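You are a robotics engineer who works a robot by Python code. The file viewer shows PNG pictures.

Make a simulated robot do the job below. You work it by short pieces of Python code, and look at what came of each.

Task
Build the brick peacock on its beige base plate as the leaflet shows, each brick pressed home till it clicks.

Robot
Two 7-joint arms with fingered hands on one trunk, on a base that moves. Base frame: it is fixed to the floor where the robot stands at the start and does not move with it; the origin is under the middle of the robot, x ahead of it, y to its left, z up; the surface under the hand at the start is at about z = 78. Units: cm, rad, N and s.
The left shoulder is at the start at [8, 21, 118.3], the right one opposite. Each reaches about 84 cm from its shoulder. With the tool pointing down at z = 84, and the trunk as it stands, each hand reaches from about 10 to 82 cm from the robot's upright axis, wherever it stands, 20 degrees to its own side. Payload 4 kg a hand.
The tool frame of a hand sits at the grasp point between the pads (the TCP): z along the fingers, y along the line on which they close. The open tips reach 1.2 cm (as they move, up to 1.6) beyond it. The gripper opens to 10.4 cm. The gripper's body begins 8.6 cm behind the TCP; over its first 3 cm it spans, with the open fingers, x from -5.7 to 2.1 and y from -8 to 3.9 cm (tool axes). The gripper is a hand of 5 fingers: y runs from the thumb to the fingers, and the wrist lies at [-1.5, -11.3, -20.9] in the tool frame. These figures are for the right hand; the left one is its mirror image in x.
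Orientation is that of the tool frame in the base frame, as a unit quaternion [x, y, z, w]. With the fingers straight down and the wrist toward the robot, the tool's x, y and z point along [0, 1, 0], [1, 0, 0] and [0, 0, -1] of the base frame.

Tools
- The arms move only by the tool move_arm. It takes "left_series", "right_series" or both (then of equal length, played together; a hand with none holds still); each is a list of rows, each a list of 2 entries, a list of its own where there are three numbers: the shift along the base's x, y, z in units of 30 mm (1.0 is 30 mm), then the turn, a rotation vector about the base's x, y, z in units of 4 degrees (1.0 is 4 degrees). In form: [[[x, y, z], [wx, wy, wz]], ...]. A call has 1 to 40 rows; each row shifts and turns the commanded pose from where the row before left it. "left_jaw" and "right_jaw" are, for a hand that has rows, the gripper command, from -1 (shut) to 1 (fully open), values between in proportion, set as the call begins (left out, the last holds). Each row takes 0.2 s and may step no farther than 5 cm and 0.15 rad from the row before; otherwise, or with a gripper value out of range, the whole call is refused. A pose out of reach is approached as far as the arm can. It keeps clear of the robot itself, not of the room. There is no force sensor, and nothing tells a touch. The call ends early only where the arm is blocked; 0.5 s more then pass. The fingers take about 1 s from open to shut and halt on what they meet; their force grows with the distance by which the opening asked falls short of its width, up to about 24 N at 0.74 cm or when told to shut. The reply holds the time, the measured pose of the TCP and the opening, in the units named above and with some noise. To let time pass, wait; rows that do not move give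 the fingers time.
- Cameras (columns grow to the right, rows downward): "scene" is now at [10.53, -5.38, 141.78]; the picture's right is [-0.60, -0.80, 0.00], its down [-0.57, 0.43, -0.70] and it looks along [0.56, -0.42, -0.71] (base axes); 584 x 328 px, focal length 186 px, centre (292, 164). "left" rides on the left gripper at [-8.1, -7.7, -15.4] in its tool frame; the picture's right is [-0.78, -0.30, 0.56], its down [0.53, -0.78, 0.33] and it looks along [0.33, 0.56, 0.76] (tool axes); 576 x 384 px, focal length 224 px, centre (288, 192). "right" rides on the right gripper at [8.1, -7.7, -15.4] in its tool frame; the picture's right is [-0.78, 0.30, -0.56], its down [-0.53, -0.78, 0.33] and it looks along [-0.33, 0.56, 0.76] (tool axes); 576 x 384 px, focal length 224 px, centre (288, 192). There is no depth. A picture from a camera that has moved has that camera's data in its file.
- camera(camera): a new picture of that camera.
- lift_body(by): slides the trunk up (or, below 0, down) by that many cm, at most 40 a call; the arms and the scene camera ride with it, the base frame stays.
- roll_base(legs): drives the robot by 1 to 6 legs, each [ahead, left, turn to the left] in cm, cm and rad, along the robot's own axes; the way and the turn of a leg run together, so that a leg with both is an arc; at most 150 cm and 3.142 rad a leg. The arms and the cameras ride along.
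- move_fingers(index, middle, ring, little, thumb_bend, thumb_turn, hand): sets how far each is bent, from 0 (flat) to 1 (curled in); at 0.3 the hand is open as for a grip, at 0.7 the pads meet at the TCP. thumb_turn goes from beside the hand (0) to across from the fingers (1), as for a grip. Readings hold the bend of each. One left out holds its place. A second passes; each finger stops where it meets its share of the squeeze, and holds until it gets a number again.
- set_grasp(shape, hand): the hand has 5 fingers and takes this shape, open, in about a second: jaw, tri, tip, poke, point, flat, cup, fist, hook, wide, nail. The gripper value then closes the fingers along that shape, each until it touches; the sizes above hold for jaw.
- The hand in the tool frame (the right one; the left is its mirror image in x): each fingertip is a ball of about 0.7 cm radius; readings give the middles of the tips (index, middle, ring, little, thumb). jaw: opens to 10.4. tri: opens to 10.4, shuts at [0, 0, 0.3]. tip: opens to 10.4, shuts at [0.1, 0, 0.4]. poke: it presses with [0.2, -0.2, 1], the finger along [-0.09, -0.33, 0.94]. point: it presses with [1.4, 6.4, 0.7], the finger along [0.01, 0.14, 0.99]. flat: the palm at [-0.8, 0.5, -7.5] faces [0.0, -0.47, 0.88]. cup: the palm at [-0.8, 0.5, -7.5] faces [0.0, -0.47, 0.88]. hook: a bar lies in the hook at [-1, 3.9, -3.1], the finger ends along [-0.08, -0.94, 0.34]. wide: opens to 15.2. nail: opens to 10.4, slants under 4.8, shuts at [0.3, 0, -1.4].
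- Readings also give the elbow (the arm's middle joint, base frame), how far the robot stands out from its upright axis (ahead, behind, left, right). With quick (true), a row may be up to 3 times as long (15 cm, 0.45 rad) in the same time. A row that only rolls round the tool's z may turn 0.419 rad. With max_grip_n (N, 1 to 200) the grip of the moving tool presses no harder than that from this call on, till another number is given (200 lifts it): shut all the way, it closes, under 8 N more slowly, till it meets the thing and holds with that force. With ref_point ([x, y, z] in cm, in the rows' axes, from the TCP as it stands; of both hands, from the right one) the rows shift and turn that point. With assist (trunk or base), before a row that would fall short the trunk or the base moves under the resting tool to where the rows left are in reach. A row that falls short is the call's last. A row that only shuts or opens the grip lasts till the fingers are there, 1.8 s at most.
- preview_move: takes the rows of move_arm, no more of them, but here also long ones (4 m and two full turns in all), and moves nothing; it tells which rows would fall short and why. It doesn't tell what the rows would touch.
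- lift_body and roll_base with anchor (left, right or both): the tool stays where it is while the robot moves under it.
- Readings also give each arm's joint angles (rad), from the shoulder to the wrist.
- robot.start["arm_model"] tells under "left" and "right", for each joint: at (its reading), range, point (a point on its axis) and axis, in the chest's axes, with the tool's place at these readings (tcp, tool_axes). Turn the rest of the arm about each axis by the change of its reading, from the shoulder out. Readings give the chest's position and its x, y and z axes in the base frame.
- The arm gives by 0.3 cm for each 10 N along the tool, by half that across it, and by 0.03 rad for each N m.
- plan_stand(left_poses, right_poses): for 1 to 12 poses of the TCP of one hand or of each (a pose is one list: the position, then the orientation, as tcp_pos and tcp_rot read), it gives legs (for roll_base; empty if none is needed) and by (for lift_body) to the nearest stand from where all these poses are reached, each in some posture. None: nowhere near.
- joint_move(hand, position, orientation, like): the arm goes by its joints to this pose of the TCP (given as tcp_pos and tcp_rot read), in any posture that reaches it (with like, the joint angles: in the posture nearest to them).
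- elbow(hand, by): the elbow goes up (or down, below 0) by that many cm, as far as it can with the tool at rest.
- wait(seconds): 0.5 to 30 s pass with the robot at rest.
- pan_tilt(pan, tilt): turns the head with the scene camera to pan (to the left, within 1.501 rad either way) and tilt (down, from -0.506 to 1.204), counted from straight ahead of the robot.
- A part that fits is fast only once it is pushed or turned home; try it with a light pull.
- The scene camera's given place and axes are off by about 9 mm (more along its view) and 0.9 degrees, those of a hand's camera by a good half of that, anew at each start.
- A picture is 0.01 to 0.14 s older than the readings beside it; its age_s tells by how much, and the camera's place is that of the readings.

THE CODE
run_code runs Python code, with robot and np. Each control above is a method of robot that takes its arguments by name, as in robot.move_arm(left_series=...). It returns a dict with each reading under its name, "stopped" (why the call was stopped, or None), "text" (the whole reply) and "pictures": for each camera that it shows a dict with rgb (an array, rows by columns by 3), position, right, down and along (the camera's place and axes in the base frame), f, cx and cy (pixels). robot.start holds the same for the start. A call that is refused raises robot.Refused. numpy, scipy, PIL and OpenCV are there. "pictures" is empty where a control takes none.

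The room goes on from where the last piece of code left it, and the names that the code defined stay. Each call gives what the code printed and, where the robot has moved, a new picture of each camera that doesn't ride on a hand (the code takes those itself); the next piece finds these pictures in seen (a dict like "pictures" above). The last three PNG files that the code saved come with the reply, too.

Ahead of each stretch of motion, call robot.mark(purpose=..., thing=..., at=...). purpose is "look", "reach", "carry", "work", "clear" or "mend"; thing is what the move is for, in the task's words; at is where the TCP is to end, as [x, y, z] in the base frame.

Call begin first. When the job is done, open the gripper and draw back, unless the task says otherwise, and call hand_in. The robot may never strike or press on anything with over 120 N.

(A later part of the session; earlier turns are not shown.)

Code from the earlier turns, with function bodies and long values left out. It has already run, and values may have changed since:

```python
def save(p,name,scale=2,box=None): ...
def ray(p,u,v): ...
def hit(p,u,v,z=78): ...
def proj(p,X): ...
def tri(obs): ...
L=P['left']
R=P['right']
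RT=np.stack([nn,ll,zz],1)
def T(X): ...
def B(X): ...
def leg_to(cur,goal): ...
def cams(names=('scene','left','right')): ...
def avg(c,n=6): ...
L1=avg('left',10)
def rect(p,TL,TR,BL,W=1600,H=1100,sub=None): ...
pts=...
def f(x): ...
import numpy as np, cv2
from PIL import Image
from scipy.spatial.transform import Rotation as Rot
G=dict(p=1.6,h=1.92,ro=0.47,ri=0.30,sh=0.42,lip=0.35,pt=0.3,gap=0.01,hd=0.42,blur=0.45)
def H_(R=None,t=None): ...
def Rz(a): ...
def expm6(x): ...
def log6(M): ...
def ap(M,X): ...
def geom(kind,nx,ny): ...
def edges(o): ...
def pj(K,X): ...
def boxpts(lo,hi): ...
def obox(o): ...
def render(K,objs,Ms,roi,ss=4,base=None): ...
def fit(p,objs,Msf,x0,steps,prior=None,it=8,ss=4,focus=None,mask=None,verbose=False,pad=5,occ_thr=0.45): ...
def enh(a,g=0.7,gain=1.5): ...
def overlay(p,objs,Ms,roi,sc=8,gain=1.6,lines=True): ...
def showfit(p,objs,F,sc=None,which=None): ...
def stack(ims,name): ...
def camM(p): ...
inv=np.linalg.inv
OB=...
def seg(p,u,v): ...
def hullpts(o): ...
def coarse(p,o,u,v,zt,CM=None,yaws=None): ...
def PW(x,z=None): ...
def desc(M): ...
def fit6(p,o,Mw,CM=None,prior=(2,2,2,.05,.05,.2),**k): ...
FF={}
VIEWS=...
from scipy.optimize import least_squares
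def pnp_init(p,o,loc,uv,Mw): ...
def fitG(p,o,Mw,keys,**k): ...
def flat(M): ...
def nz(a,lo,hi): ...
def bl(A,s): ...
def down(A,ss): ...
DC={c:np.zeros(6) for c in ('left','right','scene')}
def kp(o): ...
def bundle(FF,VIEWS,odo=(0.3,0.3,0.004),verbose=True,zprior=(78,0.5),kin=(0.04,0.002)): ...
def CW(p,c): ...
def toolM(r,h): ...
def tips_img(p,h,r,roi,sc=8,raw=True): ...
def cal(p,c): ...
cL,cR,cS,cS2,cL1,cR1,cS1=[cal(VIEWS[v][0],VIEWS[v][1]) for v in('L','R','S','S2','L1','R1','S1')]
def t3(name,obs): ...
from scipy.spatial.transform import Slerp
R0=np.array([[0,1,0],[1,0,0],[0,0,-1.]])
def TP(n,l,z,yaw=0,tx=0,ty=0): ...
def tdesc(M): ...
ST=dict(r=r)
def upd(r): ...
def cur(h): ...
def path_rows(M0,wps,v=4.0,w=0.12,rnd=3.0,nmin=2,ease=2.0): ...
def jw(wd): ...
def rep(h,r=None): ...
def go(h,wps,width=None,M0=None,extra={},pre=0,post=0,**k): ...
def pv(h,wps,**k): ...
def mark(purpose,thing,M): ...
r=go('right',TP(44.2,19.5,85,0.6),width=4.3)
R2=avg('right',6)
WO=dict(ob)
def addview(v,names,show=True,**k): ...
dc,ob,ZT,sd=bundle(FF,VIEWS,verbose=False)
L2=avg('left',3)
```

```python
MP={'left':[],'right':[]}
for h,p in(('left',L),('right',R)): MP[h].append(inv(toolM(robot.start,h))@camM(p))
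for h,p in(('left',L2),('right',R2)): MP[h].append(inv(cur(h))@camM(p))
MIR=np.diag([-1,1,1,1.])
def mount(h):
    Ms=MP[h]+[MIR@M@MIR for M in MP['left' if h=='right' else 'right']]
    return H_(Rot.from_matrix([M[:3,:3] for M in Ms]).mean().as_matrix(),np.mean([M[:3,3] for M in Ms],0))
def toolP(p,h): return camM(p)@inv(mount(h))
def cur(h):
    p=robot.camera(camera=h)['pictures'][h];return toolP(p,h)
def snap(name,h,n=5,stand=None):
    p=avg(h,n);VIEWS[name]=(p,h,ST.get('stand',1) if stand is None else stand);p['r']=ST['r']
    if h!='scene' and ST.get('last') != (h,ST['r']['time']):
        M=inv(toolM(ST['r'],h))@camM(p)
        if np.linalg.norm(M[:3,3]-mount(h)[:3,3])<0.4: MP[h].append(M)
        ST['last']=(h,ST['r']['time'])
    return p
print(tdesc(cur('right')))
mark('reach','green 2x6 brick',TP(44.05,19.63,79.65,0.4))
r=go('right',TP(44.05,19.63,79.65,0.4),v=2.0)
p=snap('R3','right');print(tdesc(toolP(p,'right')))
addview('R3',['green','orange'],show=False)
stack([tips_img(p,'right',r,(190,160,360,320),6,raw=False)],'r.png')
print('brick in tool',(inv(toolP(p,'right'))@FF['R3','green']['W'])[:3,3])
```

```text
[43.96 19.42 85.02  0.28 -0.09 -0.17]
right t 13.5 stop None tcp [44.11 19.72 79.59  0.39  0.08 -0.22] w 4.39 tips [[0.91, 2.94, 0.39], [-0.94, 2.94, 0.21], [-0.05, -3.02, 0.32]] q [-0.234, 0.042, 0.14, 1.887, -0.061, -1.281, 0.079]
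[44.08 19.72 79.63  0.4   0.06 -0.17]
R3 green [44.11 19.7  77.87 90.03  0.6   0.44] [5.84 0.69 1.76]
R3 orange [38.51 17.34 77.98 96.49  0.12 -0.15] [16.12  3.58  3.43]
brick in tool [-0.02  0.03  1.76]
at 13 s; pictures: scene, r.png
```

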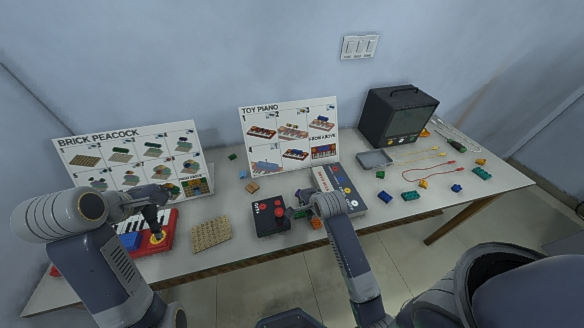

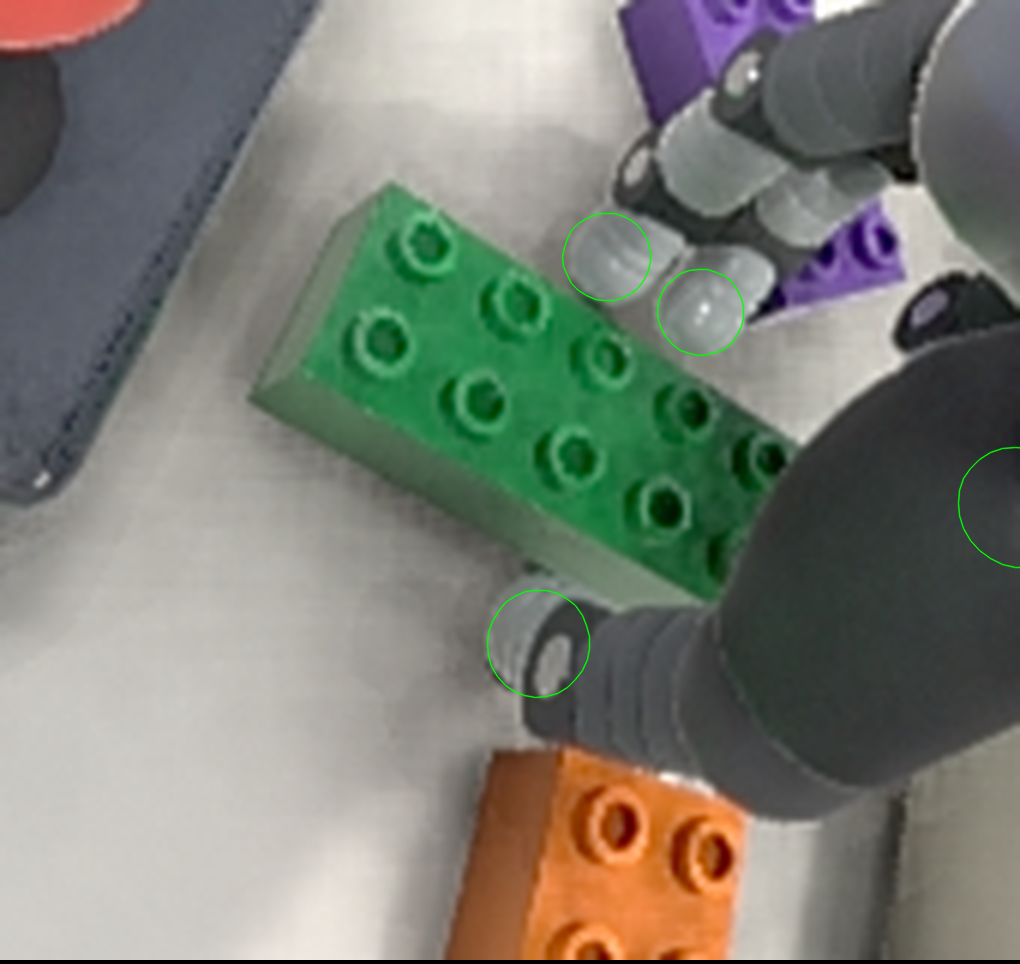

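```python
Z1=[[[0,0,0],[0,0,0]]]
def grip(h,val=-1,n=1,**k):
    r=upd(robot.move_arm(**{h+'_series':Z1*n,h+'_jaw':val},**k));rep(h);return r
HELD={}
def inhand(h,n,p,init=None,prior=(1,1,1,.1,.1,.1),others=[],show=True,**k):
    """pose of the held brick in the tool frame"""
    E=mount(h)@expm6(DC[h]);M0=inv(E)@(HELD[h] if init is None else init)
    objs=[OB[n]]+[OB[q] for q in others];Mo=[inv(CW(p,h))@WO[q] for q in others]
    F=fit(p,objs,lambda x:[M0@expm6(x)]+Mo,np.zeros(6),[.03,.03,.04,.012,.012,.012],prior=prior,focus=[0],**k)
    HELD[h]=E@F['Ms'][0];Rr=Rot.from_matrix(R0@HELD[h][:3,:3]).as_euler('ZYX',degrees=True)
    print('in hand',HELD[h][:3,3],'ypr',Rr,'world',desc(CW(p,h)@F['Ms'][0]),'sd',F['sd']*[1,1,1,57,57,57],F['rms'])
    if show: stack([showfit(p,objs,F,which=[0])],'h.png')
    return F
HELD['right']=inv(toolP(p,'right'))@FF['R3','green']['W']
r=grip('right')
p=snap('R4','right');F=inhand('right','green',p)
```

```text
right t 14.6 stop None tcp [44.1  19.71 79.61  0.28 -0.18 -0.19] w 2.74 tips [[0.85, 1.99, 0.4], [-0.88, 2.04, 0.45], [0.07, -2.07, 0.38]] q [-0.234, 0.042, 0.141, 1.888, -0.061, -1.281, 0.08]
in hand [-0.    0.05  1.66] ypr [89.42  0.49  0.75] world [44.13 19.71 77.98 89.78  0.66  0.76] sd [0.01 0.01 0.01 0.13 0.13 0.08] [5.99 0.7  1.81]
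at 15 s; pictures: scene, h.png
```

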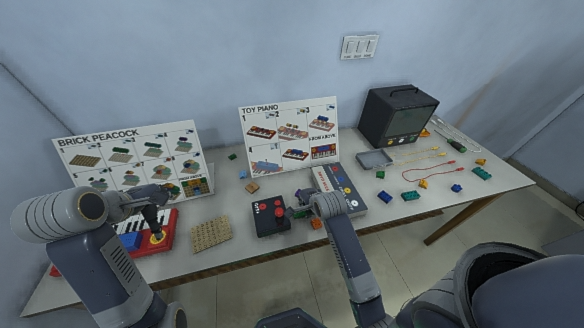

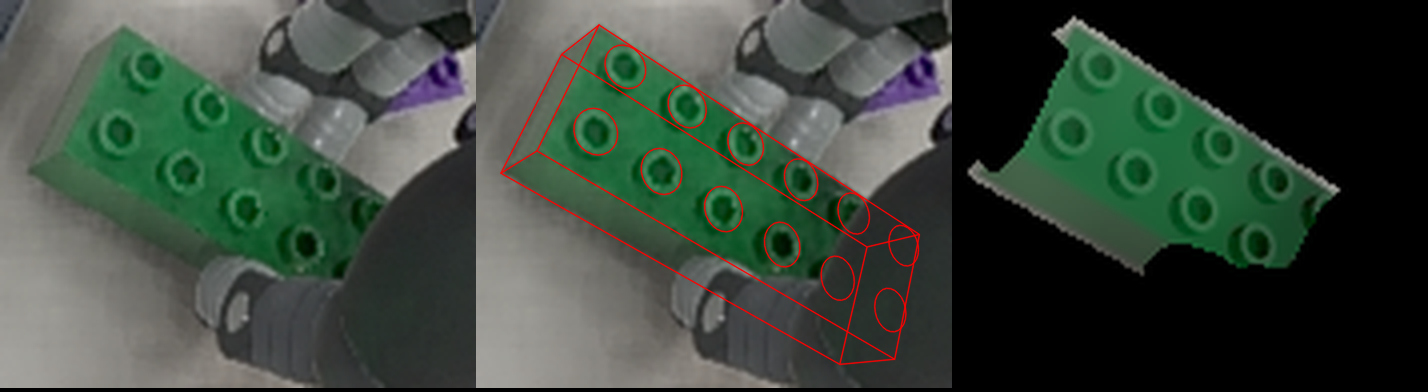

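```python
def go2(wl,wr,wdl=None,wdr=None,kl={},kr={},extra={},post=0,dl=0,dr=0):
    a=Z1*dl+path_rows(cur('left'),wl,**kl);b=Z1*dr+path_rows(cur('right'),wr,**kr);N=max(len(a),len(b))+post
    k=dict(left_series=a+Z1*(N-len(a)),right_series=b+Z1*(N-len(b)))
    if wdl is not None:k['left_jaw']=jw(wdl)
    if wdr is not None:k['right_jaw']=jw(wdr)
    r=upd(robot.move_arm(**k,**extra));rep('left');rep('right');return r
def slot(c,rw,lev,yaw=0):
    """brick pose in the plate frame; c, rw: centre in studs from the left / back edge"""
    return H_(Rz(yaw),[(c-4)*G['p'],(3-rw)*G['p'],G['pt']+lev*G['h']])
def up(M,dz): return H_(None,[0,0,dz])@M
def near_sym(M,Mref,k=2):
    c=[M@H_(Rz(360/k*i)) for i in range(k)];return min(c,key=lambda A:Rot.from_matrix(A[:3,:3]@Mref[:3,:3].T).magnitude())
SL=dict(green=slot(4,1,0,180))
goal=WO['plate']@SL['green']@inv(HELD['right']);print(tdesc(goal))
gd=tdesc(goal)
mark('carry','green 2x6 brick',goal)
c=tdesc(cur('right'))
r=go2([TP(42,86,97.5,0)],[TP(c[0],c[1],85,c[3]),TP(46.5,21,94.5,2),TP(47.5,45,94.5,8),TP(gd[0],gd[1],89,gd[3]),TP(gd[0],gd[1],gd[2]+3.0,gd[3])])
p=snap('R5','right');pl=snap('L5','left');
save(dict(rgb=enh(p['rgb'])),'r.png',2.5);save(dict(rgb=enh(pl['rgb'])),'l.png',2.5)
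```

```text
[47.92 54.28 80.22 11.13 -0.75  0.48]
left t 19.0 stop None tcp [41.92 85.95 97.81 -0.19  0.15 -0.07] w 10.39 tips [[-0.58, 5.85, 0.28], [0.98, 5.85, 0.36], [0.01, -5.9, 0.24]] q [0.71, 0.784, 0.251, 1.63, 0.354, -1.963, -0.717]
right t 19.0 stop None tcp [48.   54.22 83.31 11.22  0.1   0.05] w 0.0 tips [[0.42, 0.7, 0.4], [-0.97, 0.15, 0.27], [-0.02, -0.11, 0.21]] q [-0.757, 0.714, -0.161, 1.133, -0.305, -1.339, 0.703]
at 19 s; pictures: scene, r.png, l.png
```

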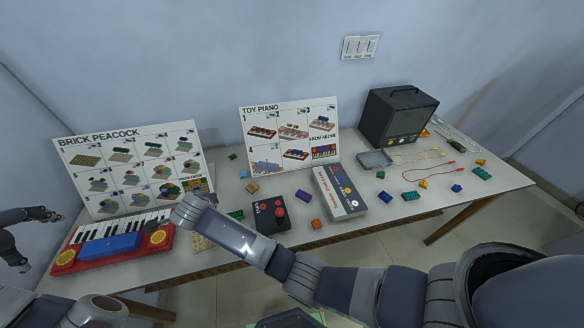

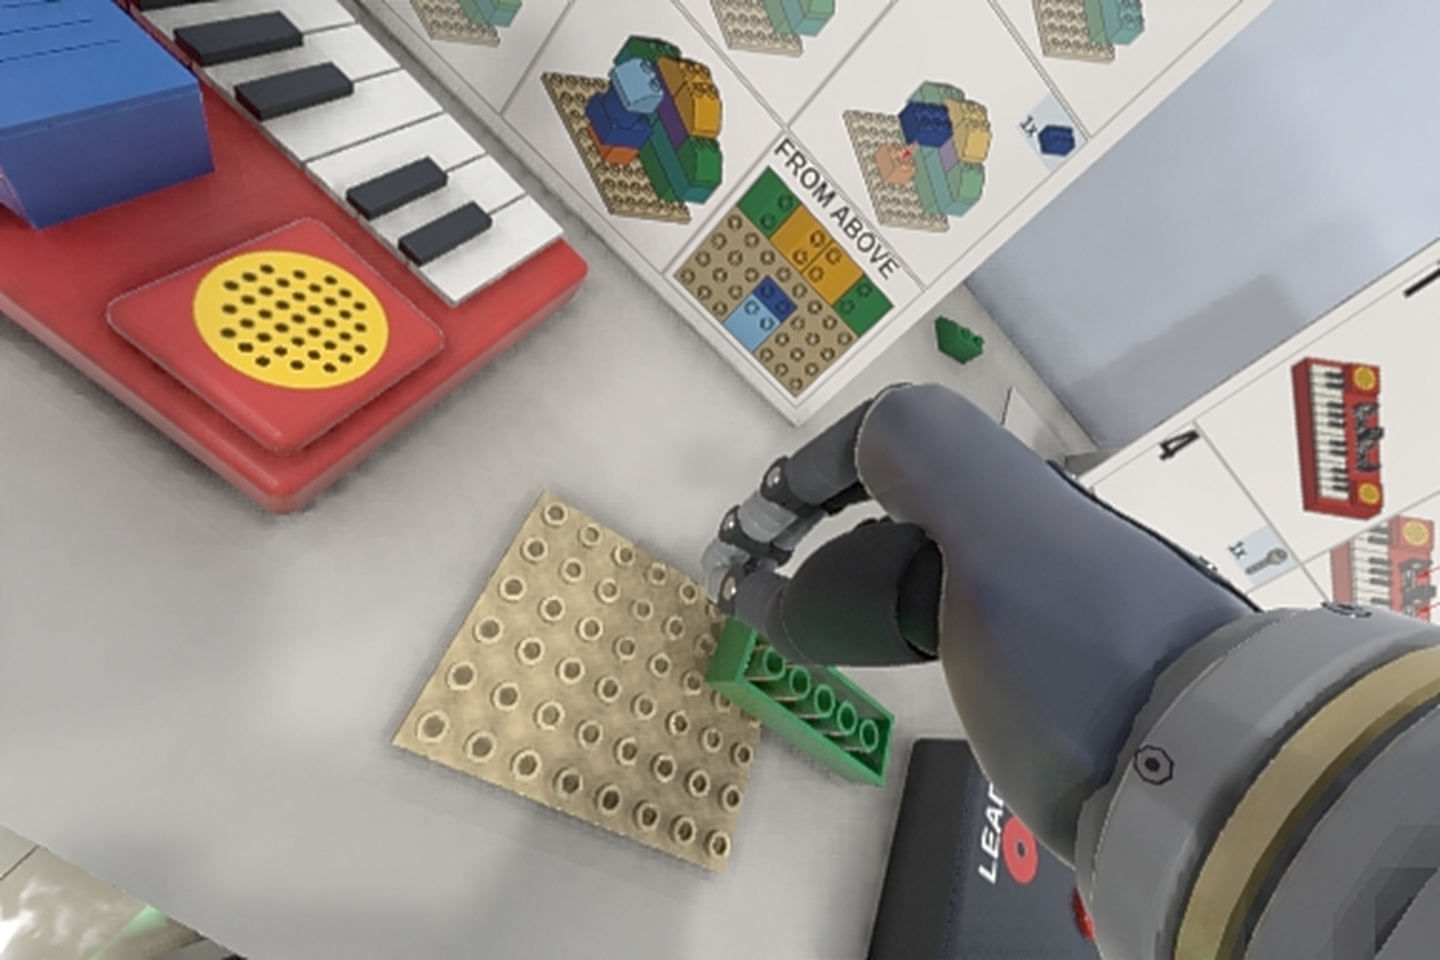

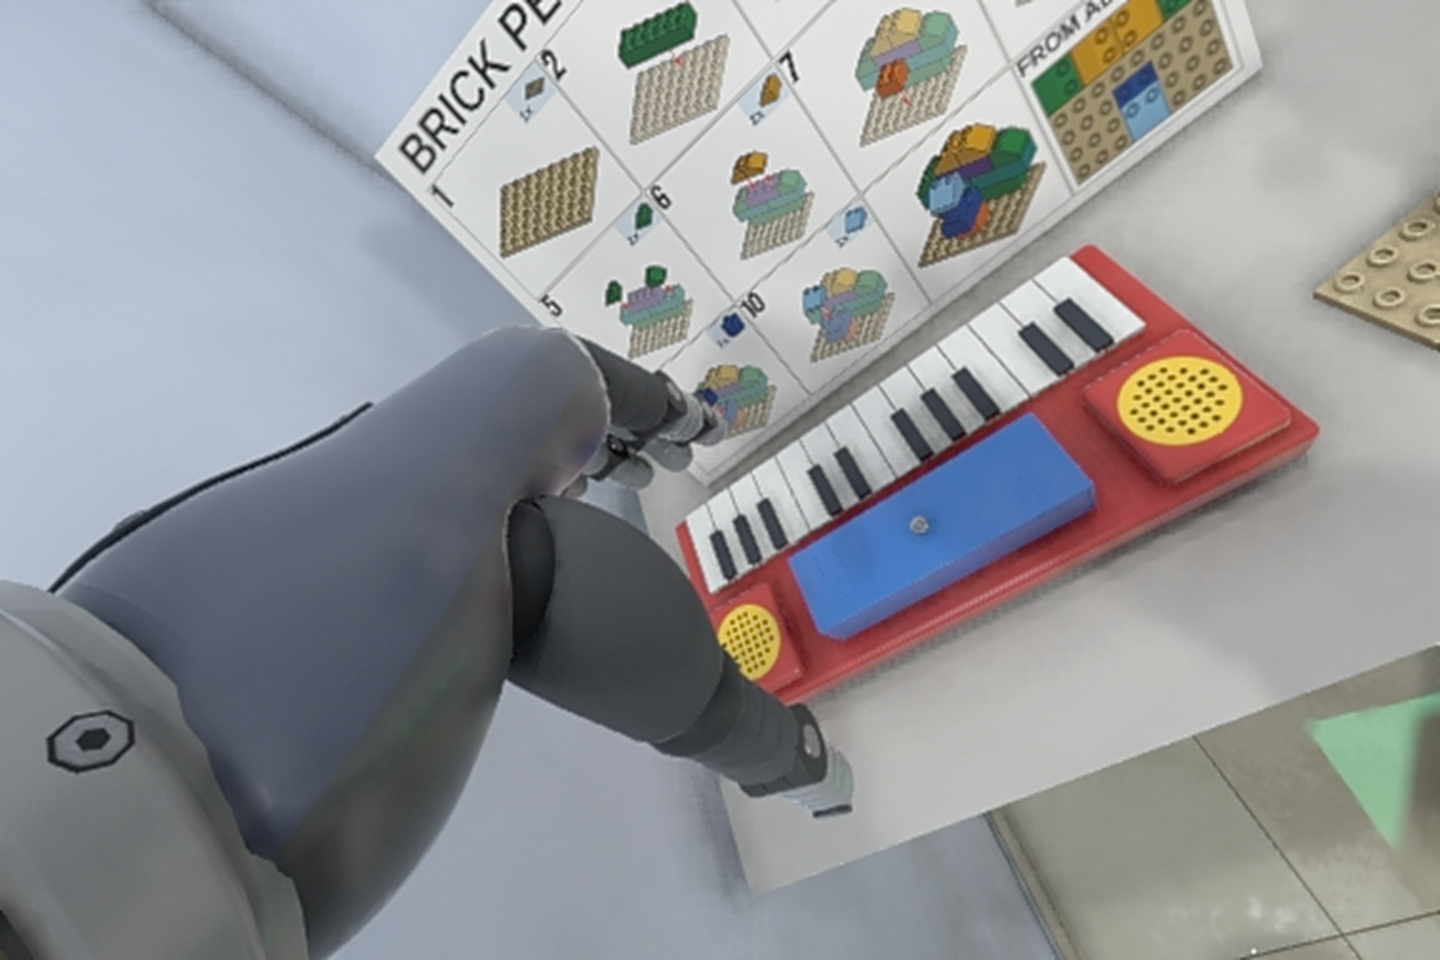

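```python
R5,L5=p,pl
print(tdesc(toolP(R5,'right')))
addview('R5',['plate'])
save(dict(rgb=enh(R5['rgb'])),'r.png',12,(265,225,375,330))
TLw,TRw,BRw=B([75.16,95.74,104.41]),B([76.09,53.71,104.59]),B([61.54,53.16,78.54]);BLw=TLw+BRw-TRw
a=enh(rect(cal(R5,'right'),TLw,TRw,BLw,1100,1000,(0.48,0.38,1.02,1.02)),0.75,1.6)
b=enh(rect(cal(L5,'left'),TLw,TRw,BLw,1600,1200,(0,0.08,0.78,1.0)),0.75,1.4)
Image.fromarray(a).save('a.png');Image.fromarray(b).save('b.png')
```

```text
[47.97 54.2  83.3  11.22  0.14  0.13]
R5 plate [ 44.72  53.86  78.11 -79.41  -0.18  -0.23] [13.51  1.44  0.92]
at 19 s; pictures: r.png, a.png, b.png
```

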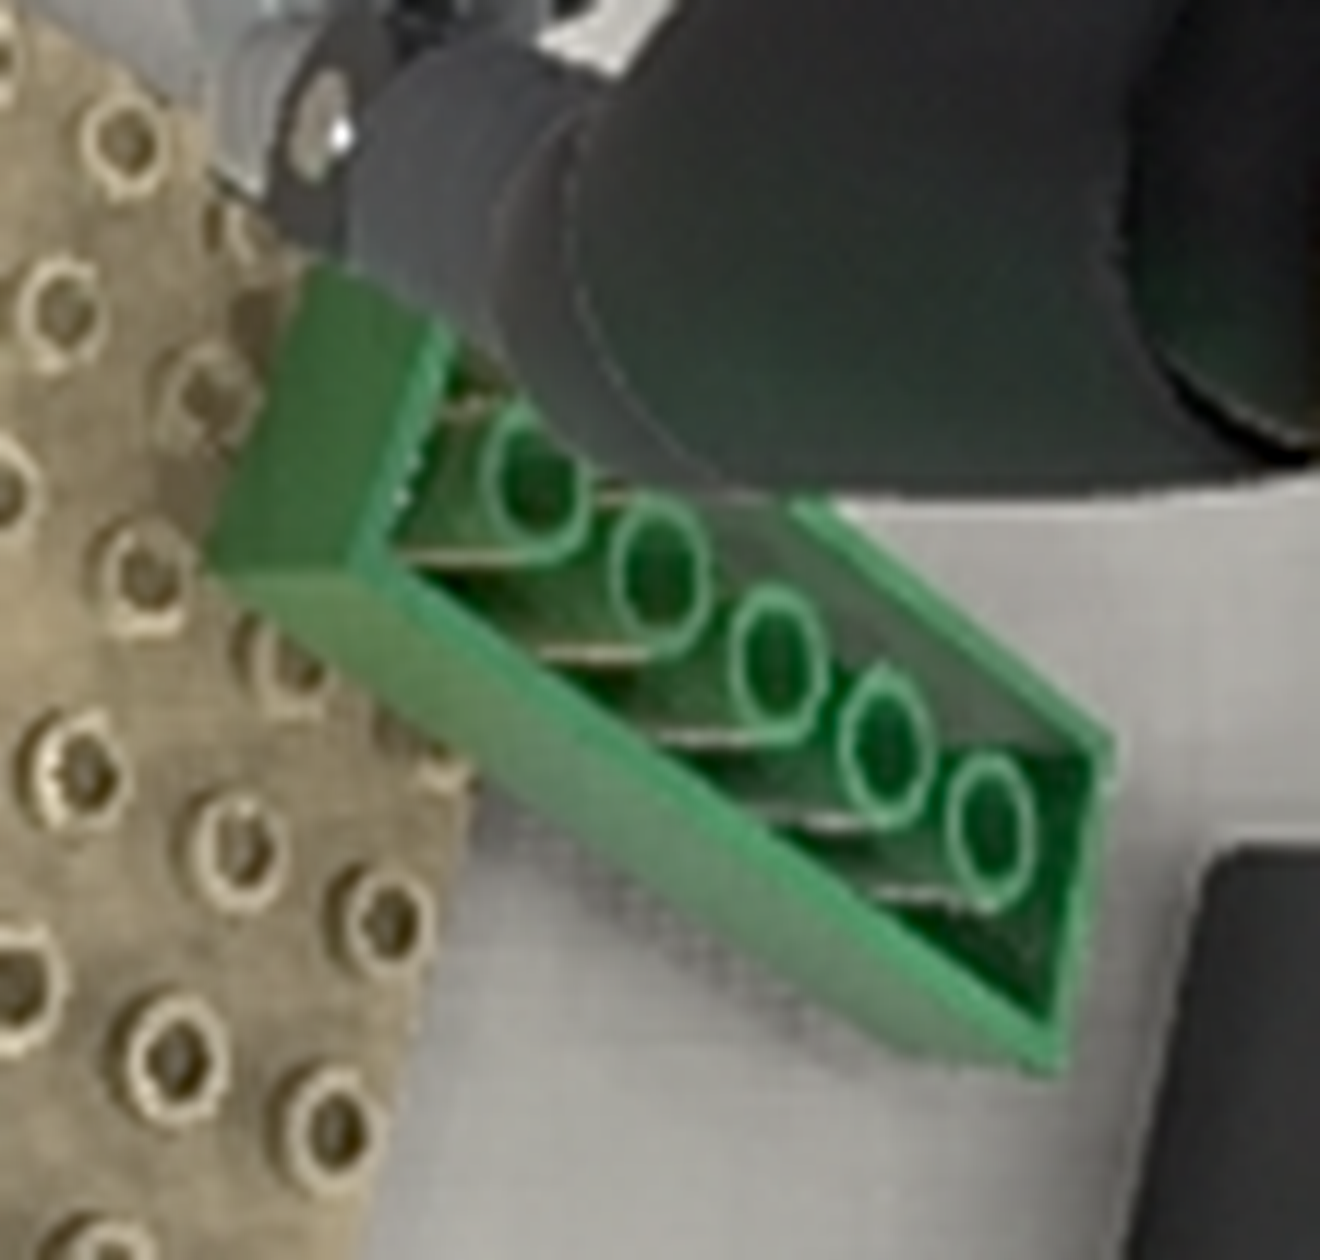

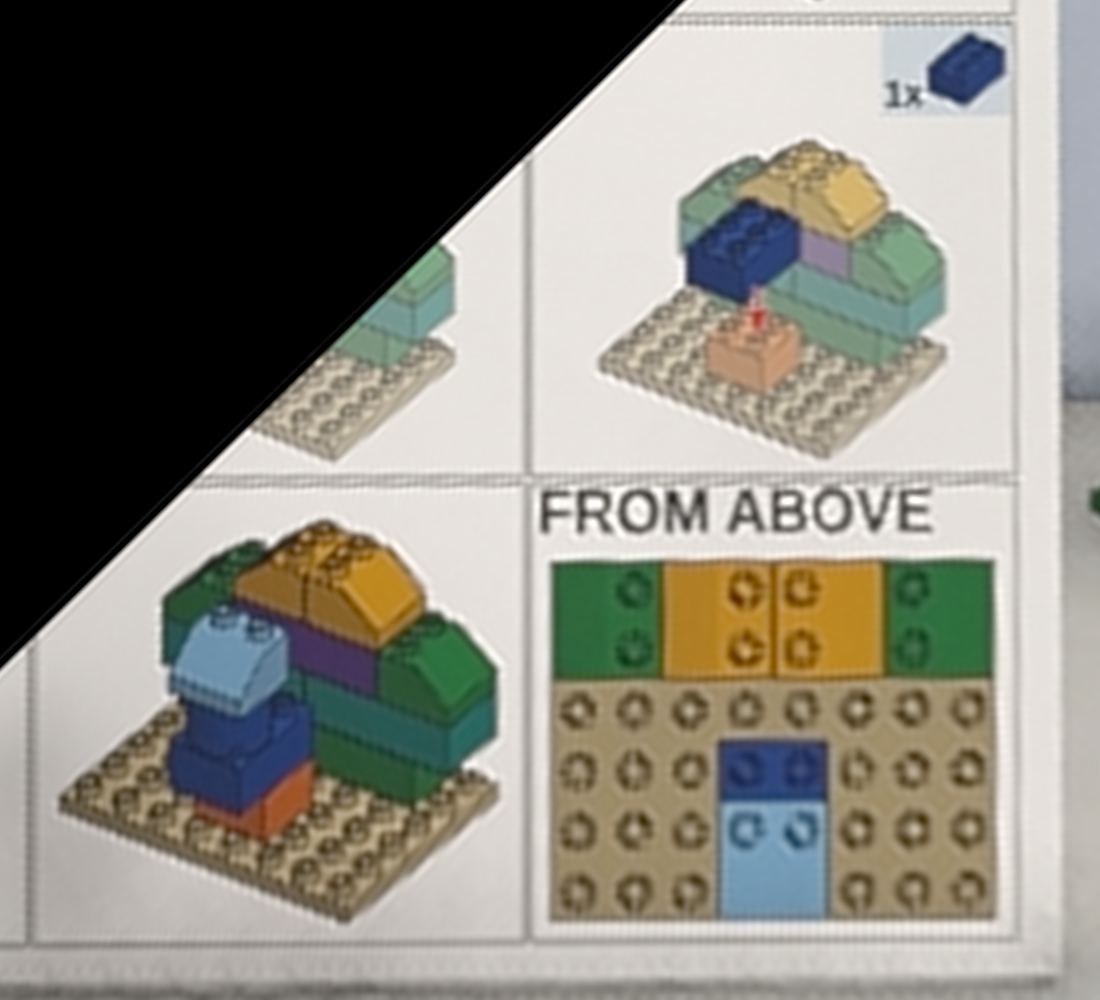

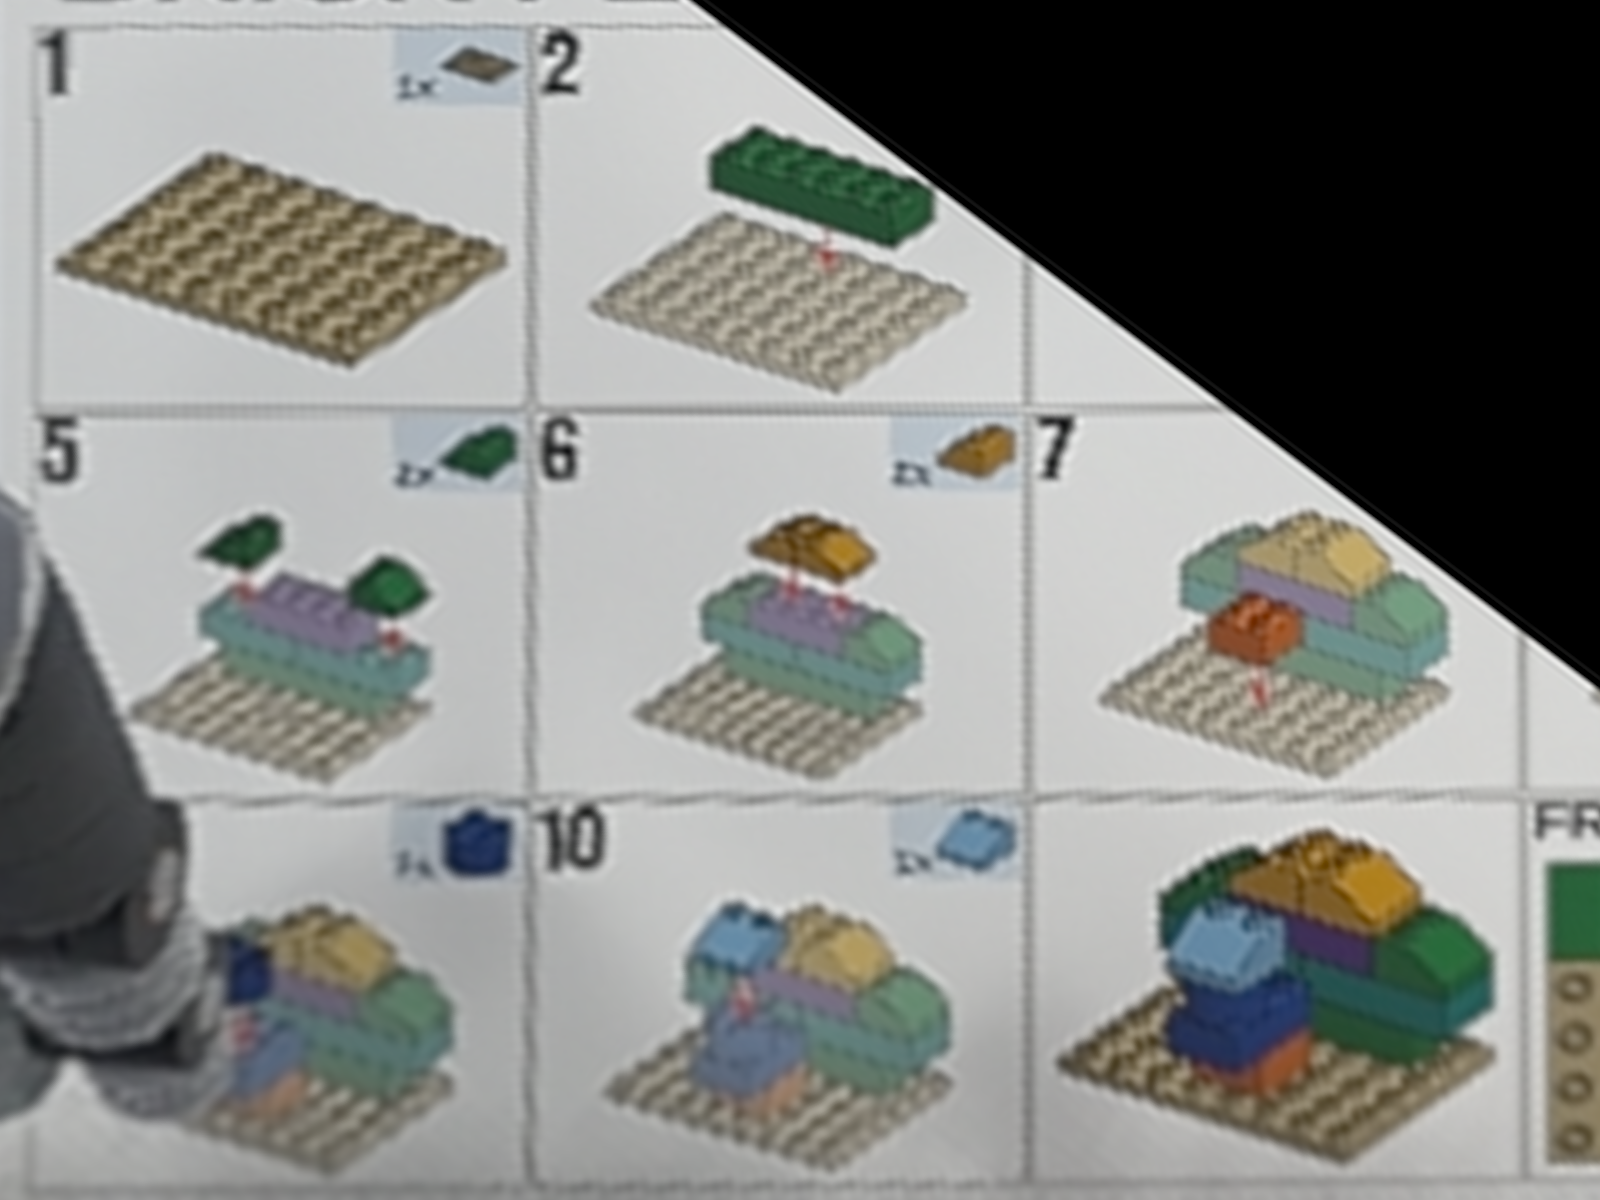

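```python
a_,b_,h_=4.775,1.575,1.92
# local frame: z up toward the studs; upside down => local z points down. local x = to the right, local y = toward me
loc=np.array([[-a_,b_,0],[a_,b_,0],[a_,-b_,0],[-a_,b_,h_],[-a_,-b_,h_],[a_,b_,h_]]+[[x,0,0] for x in(-3.2,-1.6,0,1.6,3.2)])
uv=np.array([(355,565),(1058,1076),(1112,742),(208,568),(312,265),(900,1055),(536,482),(659,575),(778,664),(886,747),(990,827)])/12+[265,225]
K=(R5['f'],R5['cx'],R5['cy']);Ci=inv(CW(R5,'right'))
FLIP=H_(Rot.from_euler('x',180,degrees=True).as_matrix())
M0=PW([48,47,-80,81])@FLIP
s=least_squares(lambda x:(pj(K,ap(Ci@M0@expm6(x),loc))-uv).ravel(),np.zeros(6));Mg=M0@expm6(s.x)
print(desc(Mg@FLIP),np.std(s.fun));print(T(ap(Mg,loc[:6])))
stack([overlay(R5,[OB['green']],[Ci@Mg],(265,225,375,330),8)],'r.png')
S5=snap('S5','scene',3)
stack([overlay(S5,[OB['green']],[inv(CW(S5,'scene'))@Mg],(170,180,300,260),10,gain=1.2)],'s.png')
print(ST['r']['text'])
```

```text
[ 48.58  46.34  80.24 -83.77   4.79  -3.3 ] 0.3479900687933999
[[46.5  50.89 80.73]
 [47.53 41.43 79.93]
 [50.66 41.79 79.75]
 [46.37 51.04 78.82]
 [49.5  51.39 78.64]
 [47.41 41.58 78.02]]
time: 19.0
left_tcp_pos: [92.95, 22.49, 97.81]
left_tcp_rot: [0.941, 0.337, -0.001, -0.001]
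left_gripper_width: 10.39
left_shape: jaw
left_bend: [0.3, 0.3, 0.3, 0.3, 0.3, 0.97]
left_fingertips: [[-0.58, 5.85, 0.28], [0.98, 5.85, 0.36], [2.8, 5.95, -0.02], [4.28, 5.74, -1.91], [0.01, -5.9, 0.24]]
left_joint angles: [0.71, 0.784, 0.251, 1.63, 0.354, -1.963, -0.717]
left_elbow: [67.83, 28.2, 95.83]
right_tcp_pos: [72.37, -2.42, 83.31]
right_tcp_rot: [0.903, 0.429, 0.0, -0.001]
right_gripper_width: 0.0
right_shape: tri
right_bend: [0.7, 0.71, 0.98, 0.99, 0.7, 1.0]
right_fingertips: [[0.42, 0.7, 0.4], [-0.97, 0.15, 0.27], [-2.52, -0.63, -5.95], [-3.58, -0.83, -6.63], [-0.02, -0.11, 0.21]]
right_joint angles: [-0.757, 0.714, -0.161, 1.133, -0.305, -1.339, 0.703]
right_elbow: [33.86, 2.72, 94.41]
left joints allow a turn about the tool's z of: [2.269, -2.269]
right joints allow a turn about the tool's z of: [1.047, -1.92]
trunk travel left (down, up): [-55.8, 28.2]
robot x, y, heading: [27.22, 25.08, -0.884]
stands out: [54.5, 27.0, 55.9, 29.9]
chest position: [27.34, 24.82, 118.35]
chest axes: [[0.6348, -0.7727, -0.0024], [0.7727, 0.6348, -0.0017], [0.0028, -0.0007, 1.0]]
head pan, tilt: [-0.25, 0.798]
at 19 s; pictures: r.png, s.png
```

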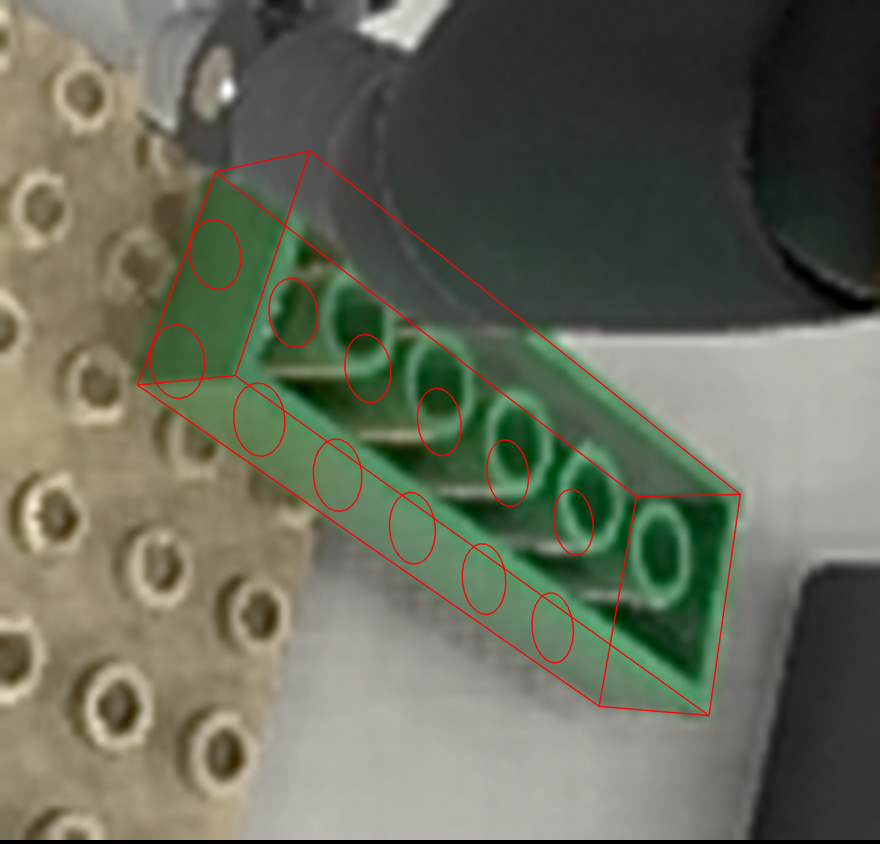

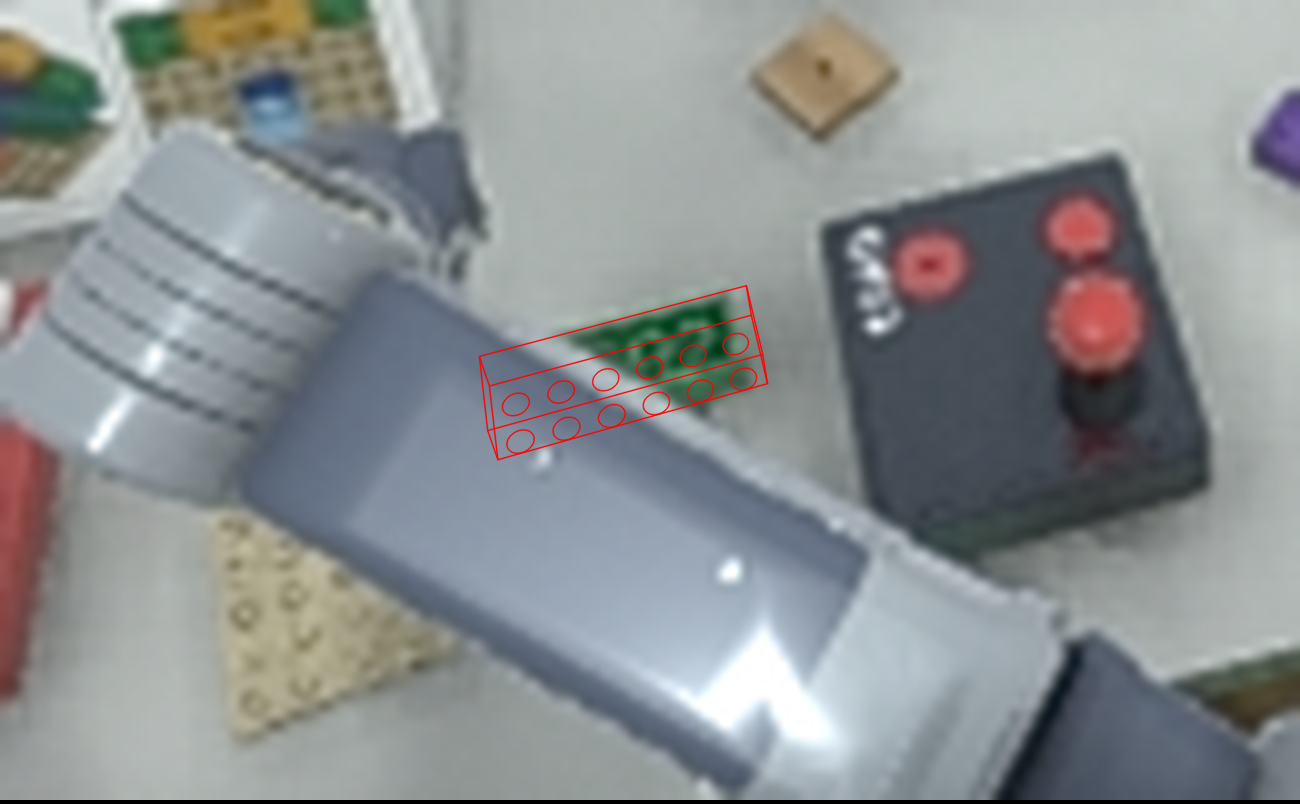

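```python
cp=CW(R5,'right')[:3,3];Mg2=Mg.copy();d=Mg[:3,3]-cp;Mg2[:3,3]=Mg[:3,3]+d*(0.35/d[2]);print(desc(Mg2@FLIP))
# tool in the brick frame: z along the brick's +z (down), x along the brick's -x (left), 3.2 cm from the middle
TinB=H_(Rz(180),[3.2,0,0.55]);Tg=Mg2@TinB;print(tdesc(Tg))
def pose_axes(pos,y,z):
    y=B(y);z=B(z);z=z/np.linalg.norm(z);y=y-z*(y@z);y/=np.linalg.norm(y);return H_(np.stack([np.cross(y,z),y,z],1),B(pos))
mark('mend','green 2x6 brick',Tg)
r=go('right',up(Tg,3.6),width=4.8,v=3)
p=snap('R6','right')
stack([overlay(p,[OB['green']],[inv(CW(p,'right'))@Mg2],(200,170,340,310),8)],'r.png')
stack([overlay(p,[],[],(200,170,340,310),8)],'r2.png')
```

```text
[ 48.39  46.61  80.59 -83.77   4.79  -3.3 ]
[48.7  43.48 79.77  6.51  3.29  4.8 ]
right t 20.9 stop None tcp [48.64 43.44 83.39  6.65  3.53  4.87] w 4.71 tips [[0.84, 3.13, 0.45], [-0.82, 3.22, 0.46], [-0.01, -3.26, 0.21]] q [-0.576, 0.525, -0.065, 1.445, -0.187, -1.419, 0.527]
at 21 s; pictures: scene, r.png, r2.png
```

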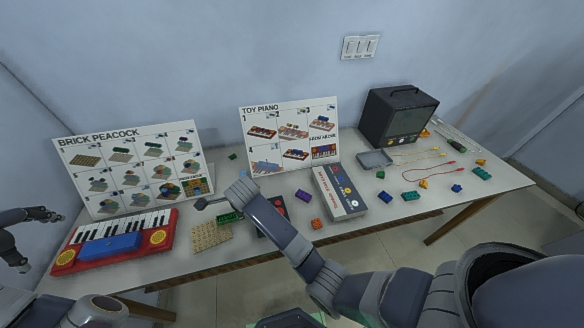

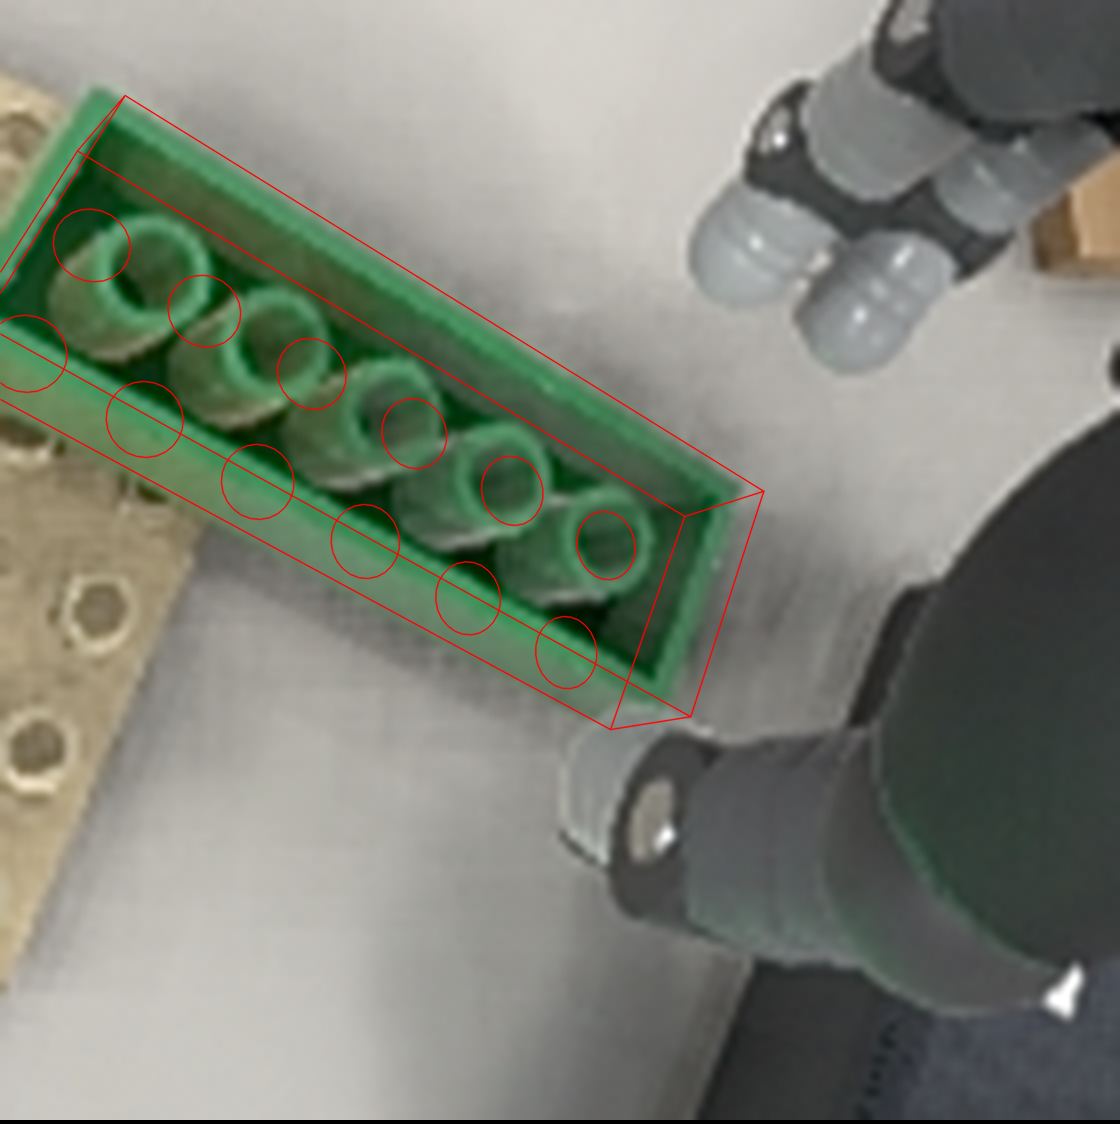

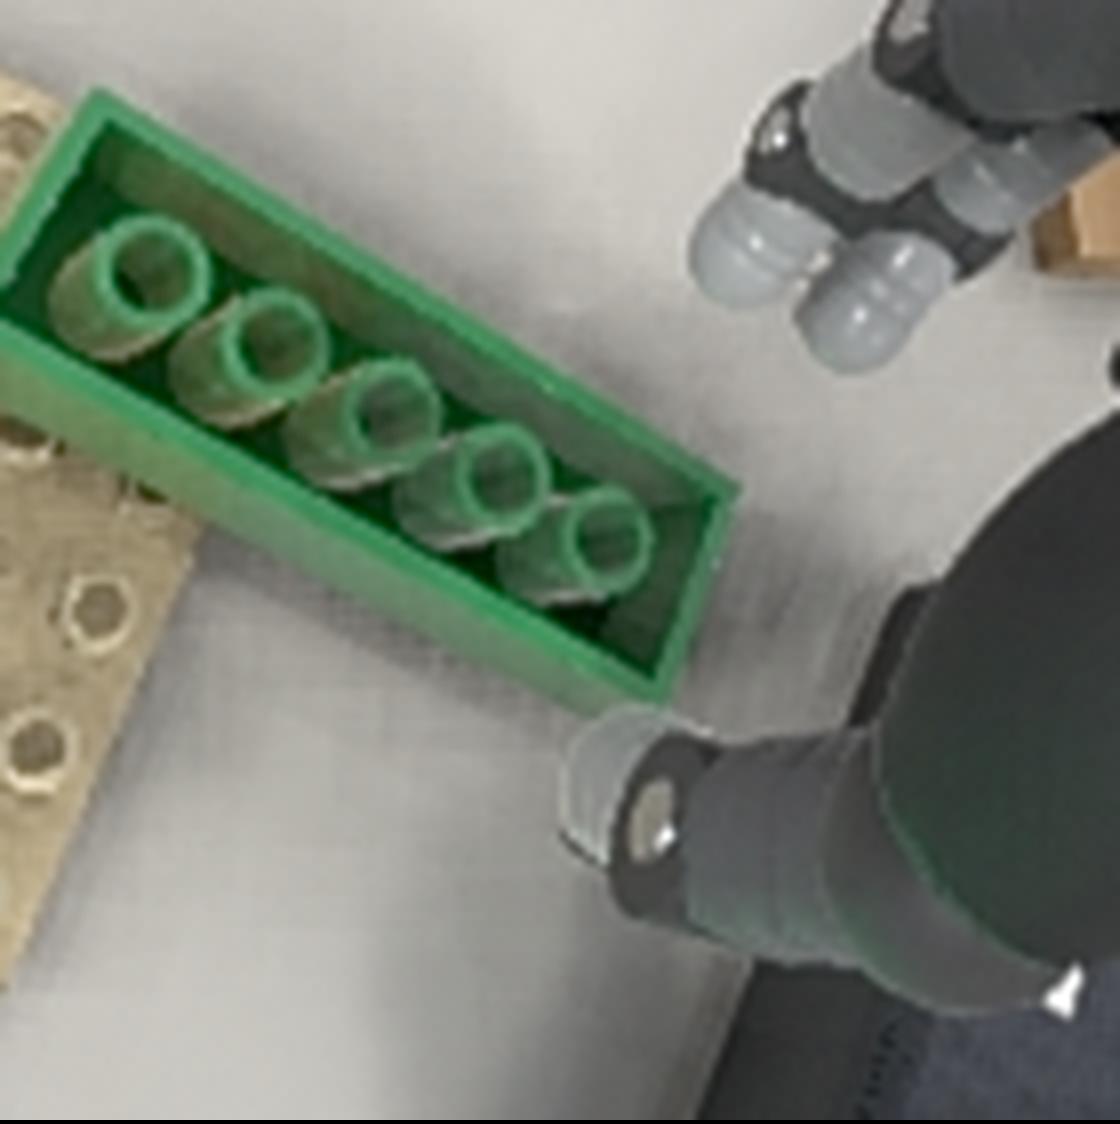

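```python
R6=p
loc2=np.array([[-a_,-b_,0],[a_,-b_,0],[a_,b_,0]]+[[x,0,0] for x in(-3.2,-1.6,0,1.6,3.2)])
uv2=np.array([(100,87),(741,489),(668,708),(153,270),(277,343),(394,413),(503,479),(608,542)])/8+[200,170]
C5=inv(CW(R5,'right'));C6=inv(CW(R6,'right'))
s=least_squares(lambda x:np.r_[(pj(K,ap(C5@Mg2@expm6(x),loc))-uv).ravel(),(pj(K,ap(C6@Mg2@expm6(x),loc2))-uv2).ravel()],np.zeros(6));Mg3=Mg2@expm6(s.x)
print(desc(Mg3@FLIP),np.std(s.fun),T(ap(Mg3,[[4,.8,2.37],[4,-.8,2.37],[-4,.8,2.37],[-4,-.8,2.37]])))
addview('R6',['plate'],show=False)
Tg=Mg3@TinB;print(tdesc(Tg))
```

```text
[ 48.16  46.92  81.01 -82.98   7.24  -3.6 ] 0.6468306028322377 [[47.67 43.16 78.21]
 [49.25 43.36 78.11]
 [46.7  51.03 79.22]
 [48.28 51.24 79.12]]
R6 plate [ 44.7   53.9   77.98 -79.41   0.04  -0.6 ] [17.33  1.28  0.79]
[48.5  43.83 80.06  7.48  3.57  7.26]
at 21 s; pictures: none, as the robot has not moved
```

```python
s=least_squares(lambda x:np.r_[0.25*(pj(K,ap(C5@Mg2@expm6(x),loc))-uv).ravel(),(pj(K,ap(C6@Mg2@expm6(x),loc2))-uv2).ravel()],np.zeros(6));Mg3=Mg2@expm6(s.x);print(desc(Mg3@FLIP))
Tg=Mg3@H_(Rz(180),[3.15,0,0.58]);print(tdesc(Tg))
r=go('right',Tg,v=1.5)
p0=snap('R7','right')
r=grip('right',max_grip_n=7)
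p1=snap('R8','right')
roi=(200,160,340,310)
stack([np.hstack([tips_img(p0,'right',p0['r'],roi,6,raw=False),tips_img(p1,'right',p1['r'],roi,6,raw=False)])],'r.png')
```

```text
[ 48.18  46.91  80.85 -83.18   6.99  -4.08]
[48.5  43.87 79.89  7.32  4.05  7.01]
right t 22.0 stop None tcp [48.64 43.82 79.85  6.77  3.71  7.08] w 4.71 tips [[0.84, 3.13, 0.45], [-0.82, 3.22, 0.46], [-0.01, -3.26, 0.21]] q [-0.571, 0.473, -0.056, 1.391, -0.162, -1.299, 0.548]
right t 23.3 stop None tcp [48.64 43.81 79.88  6.77  3.71  7.08] w 2.59 tips [[0.9, 1.93, 0.39], [-0.79, 1.91, 0.41], [0.03, -2.37, 0.26]] q [-0.571, 0.473, -0.056, 1.391, -0.162, -1.299, 0.548]
at 23 s; pictures: scene, r.png
```

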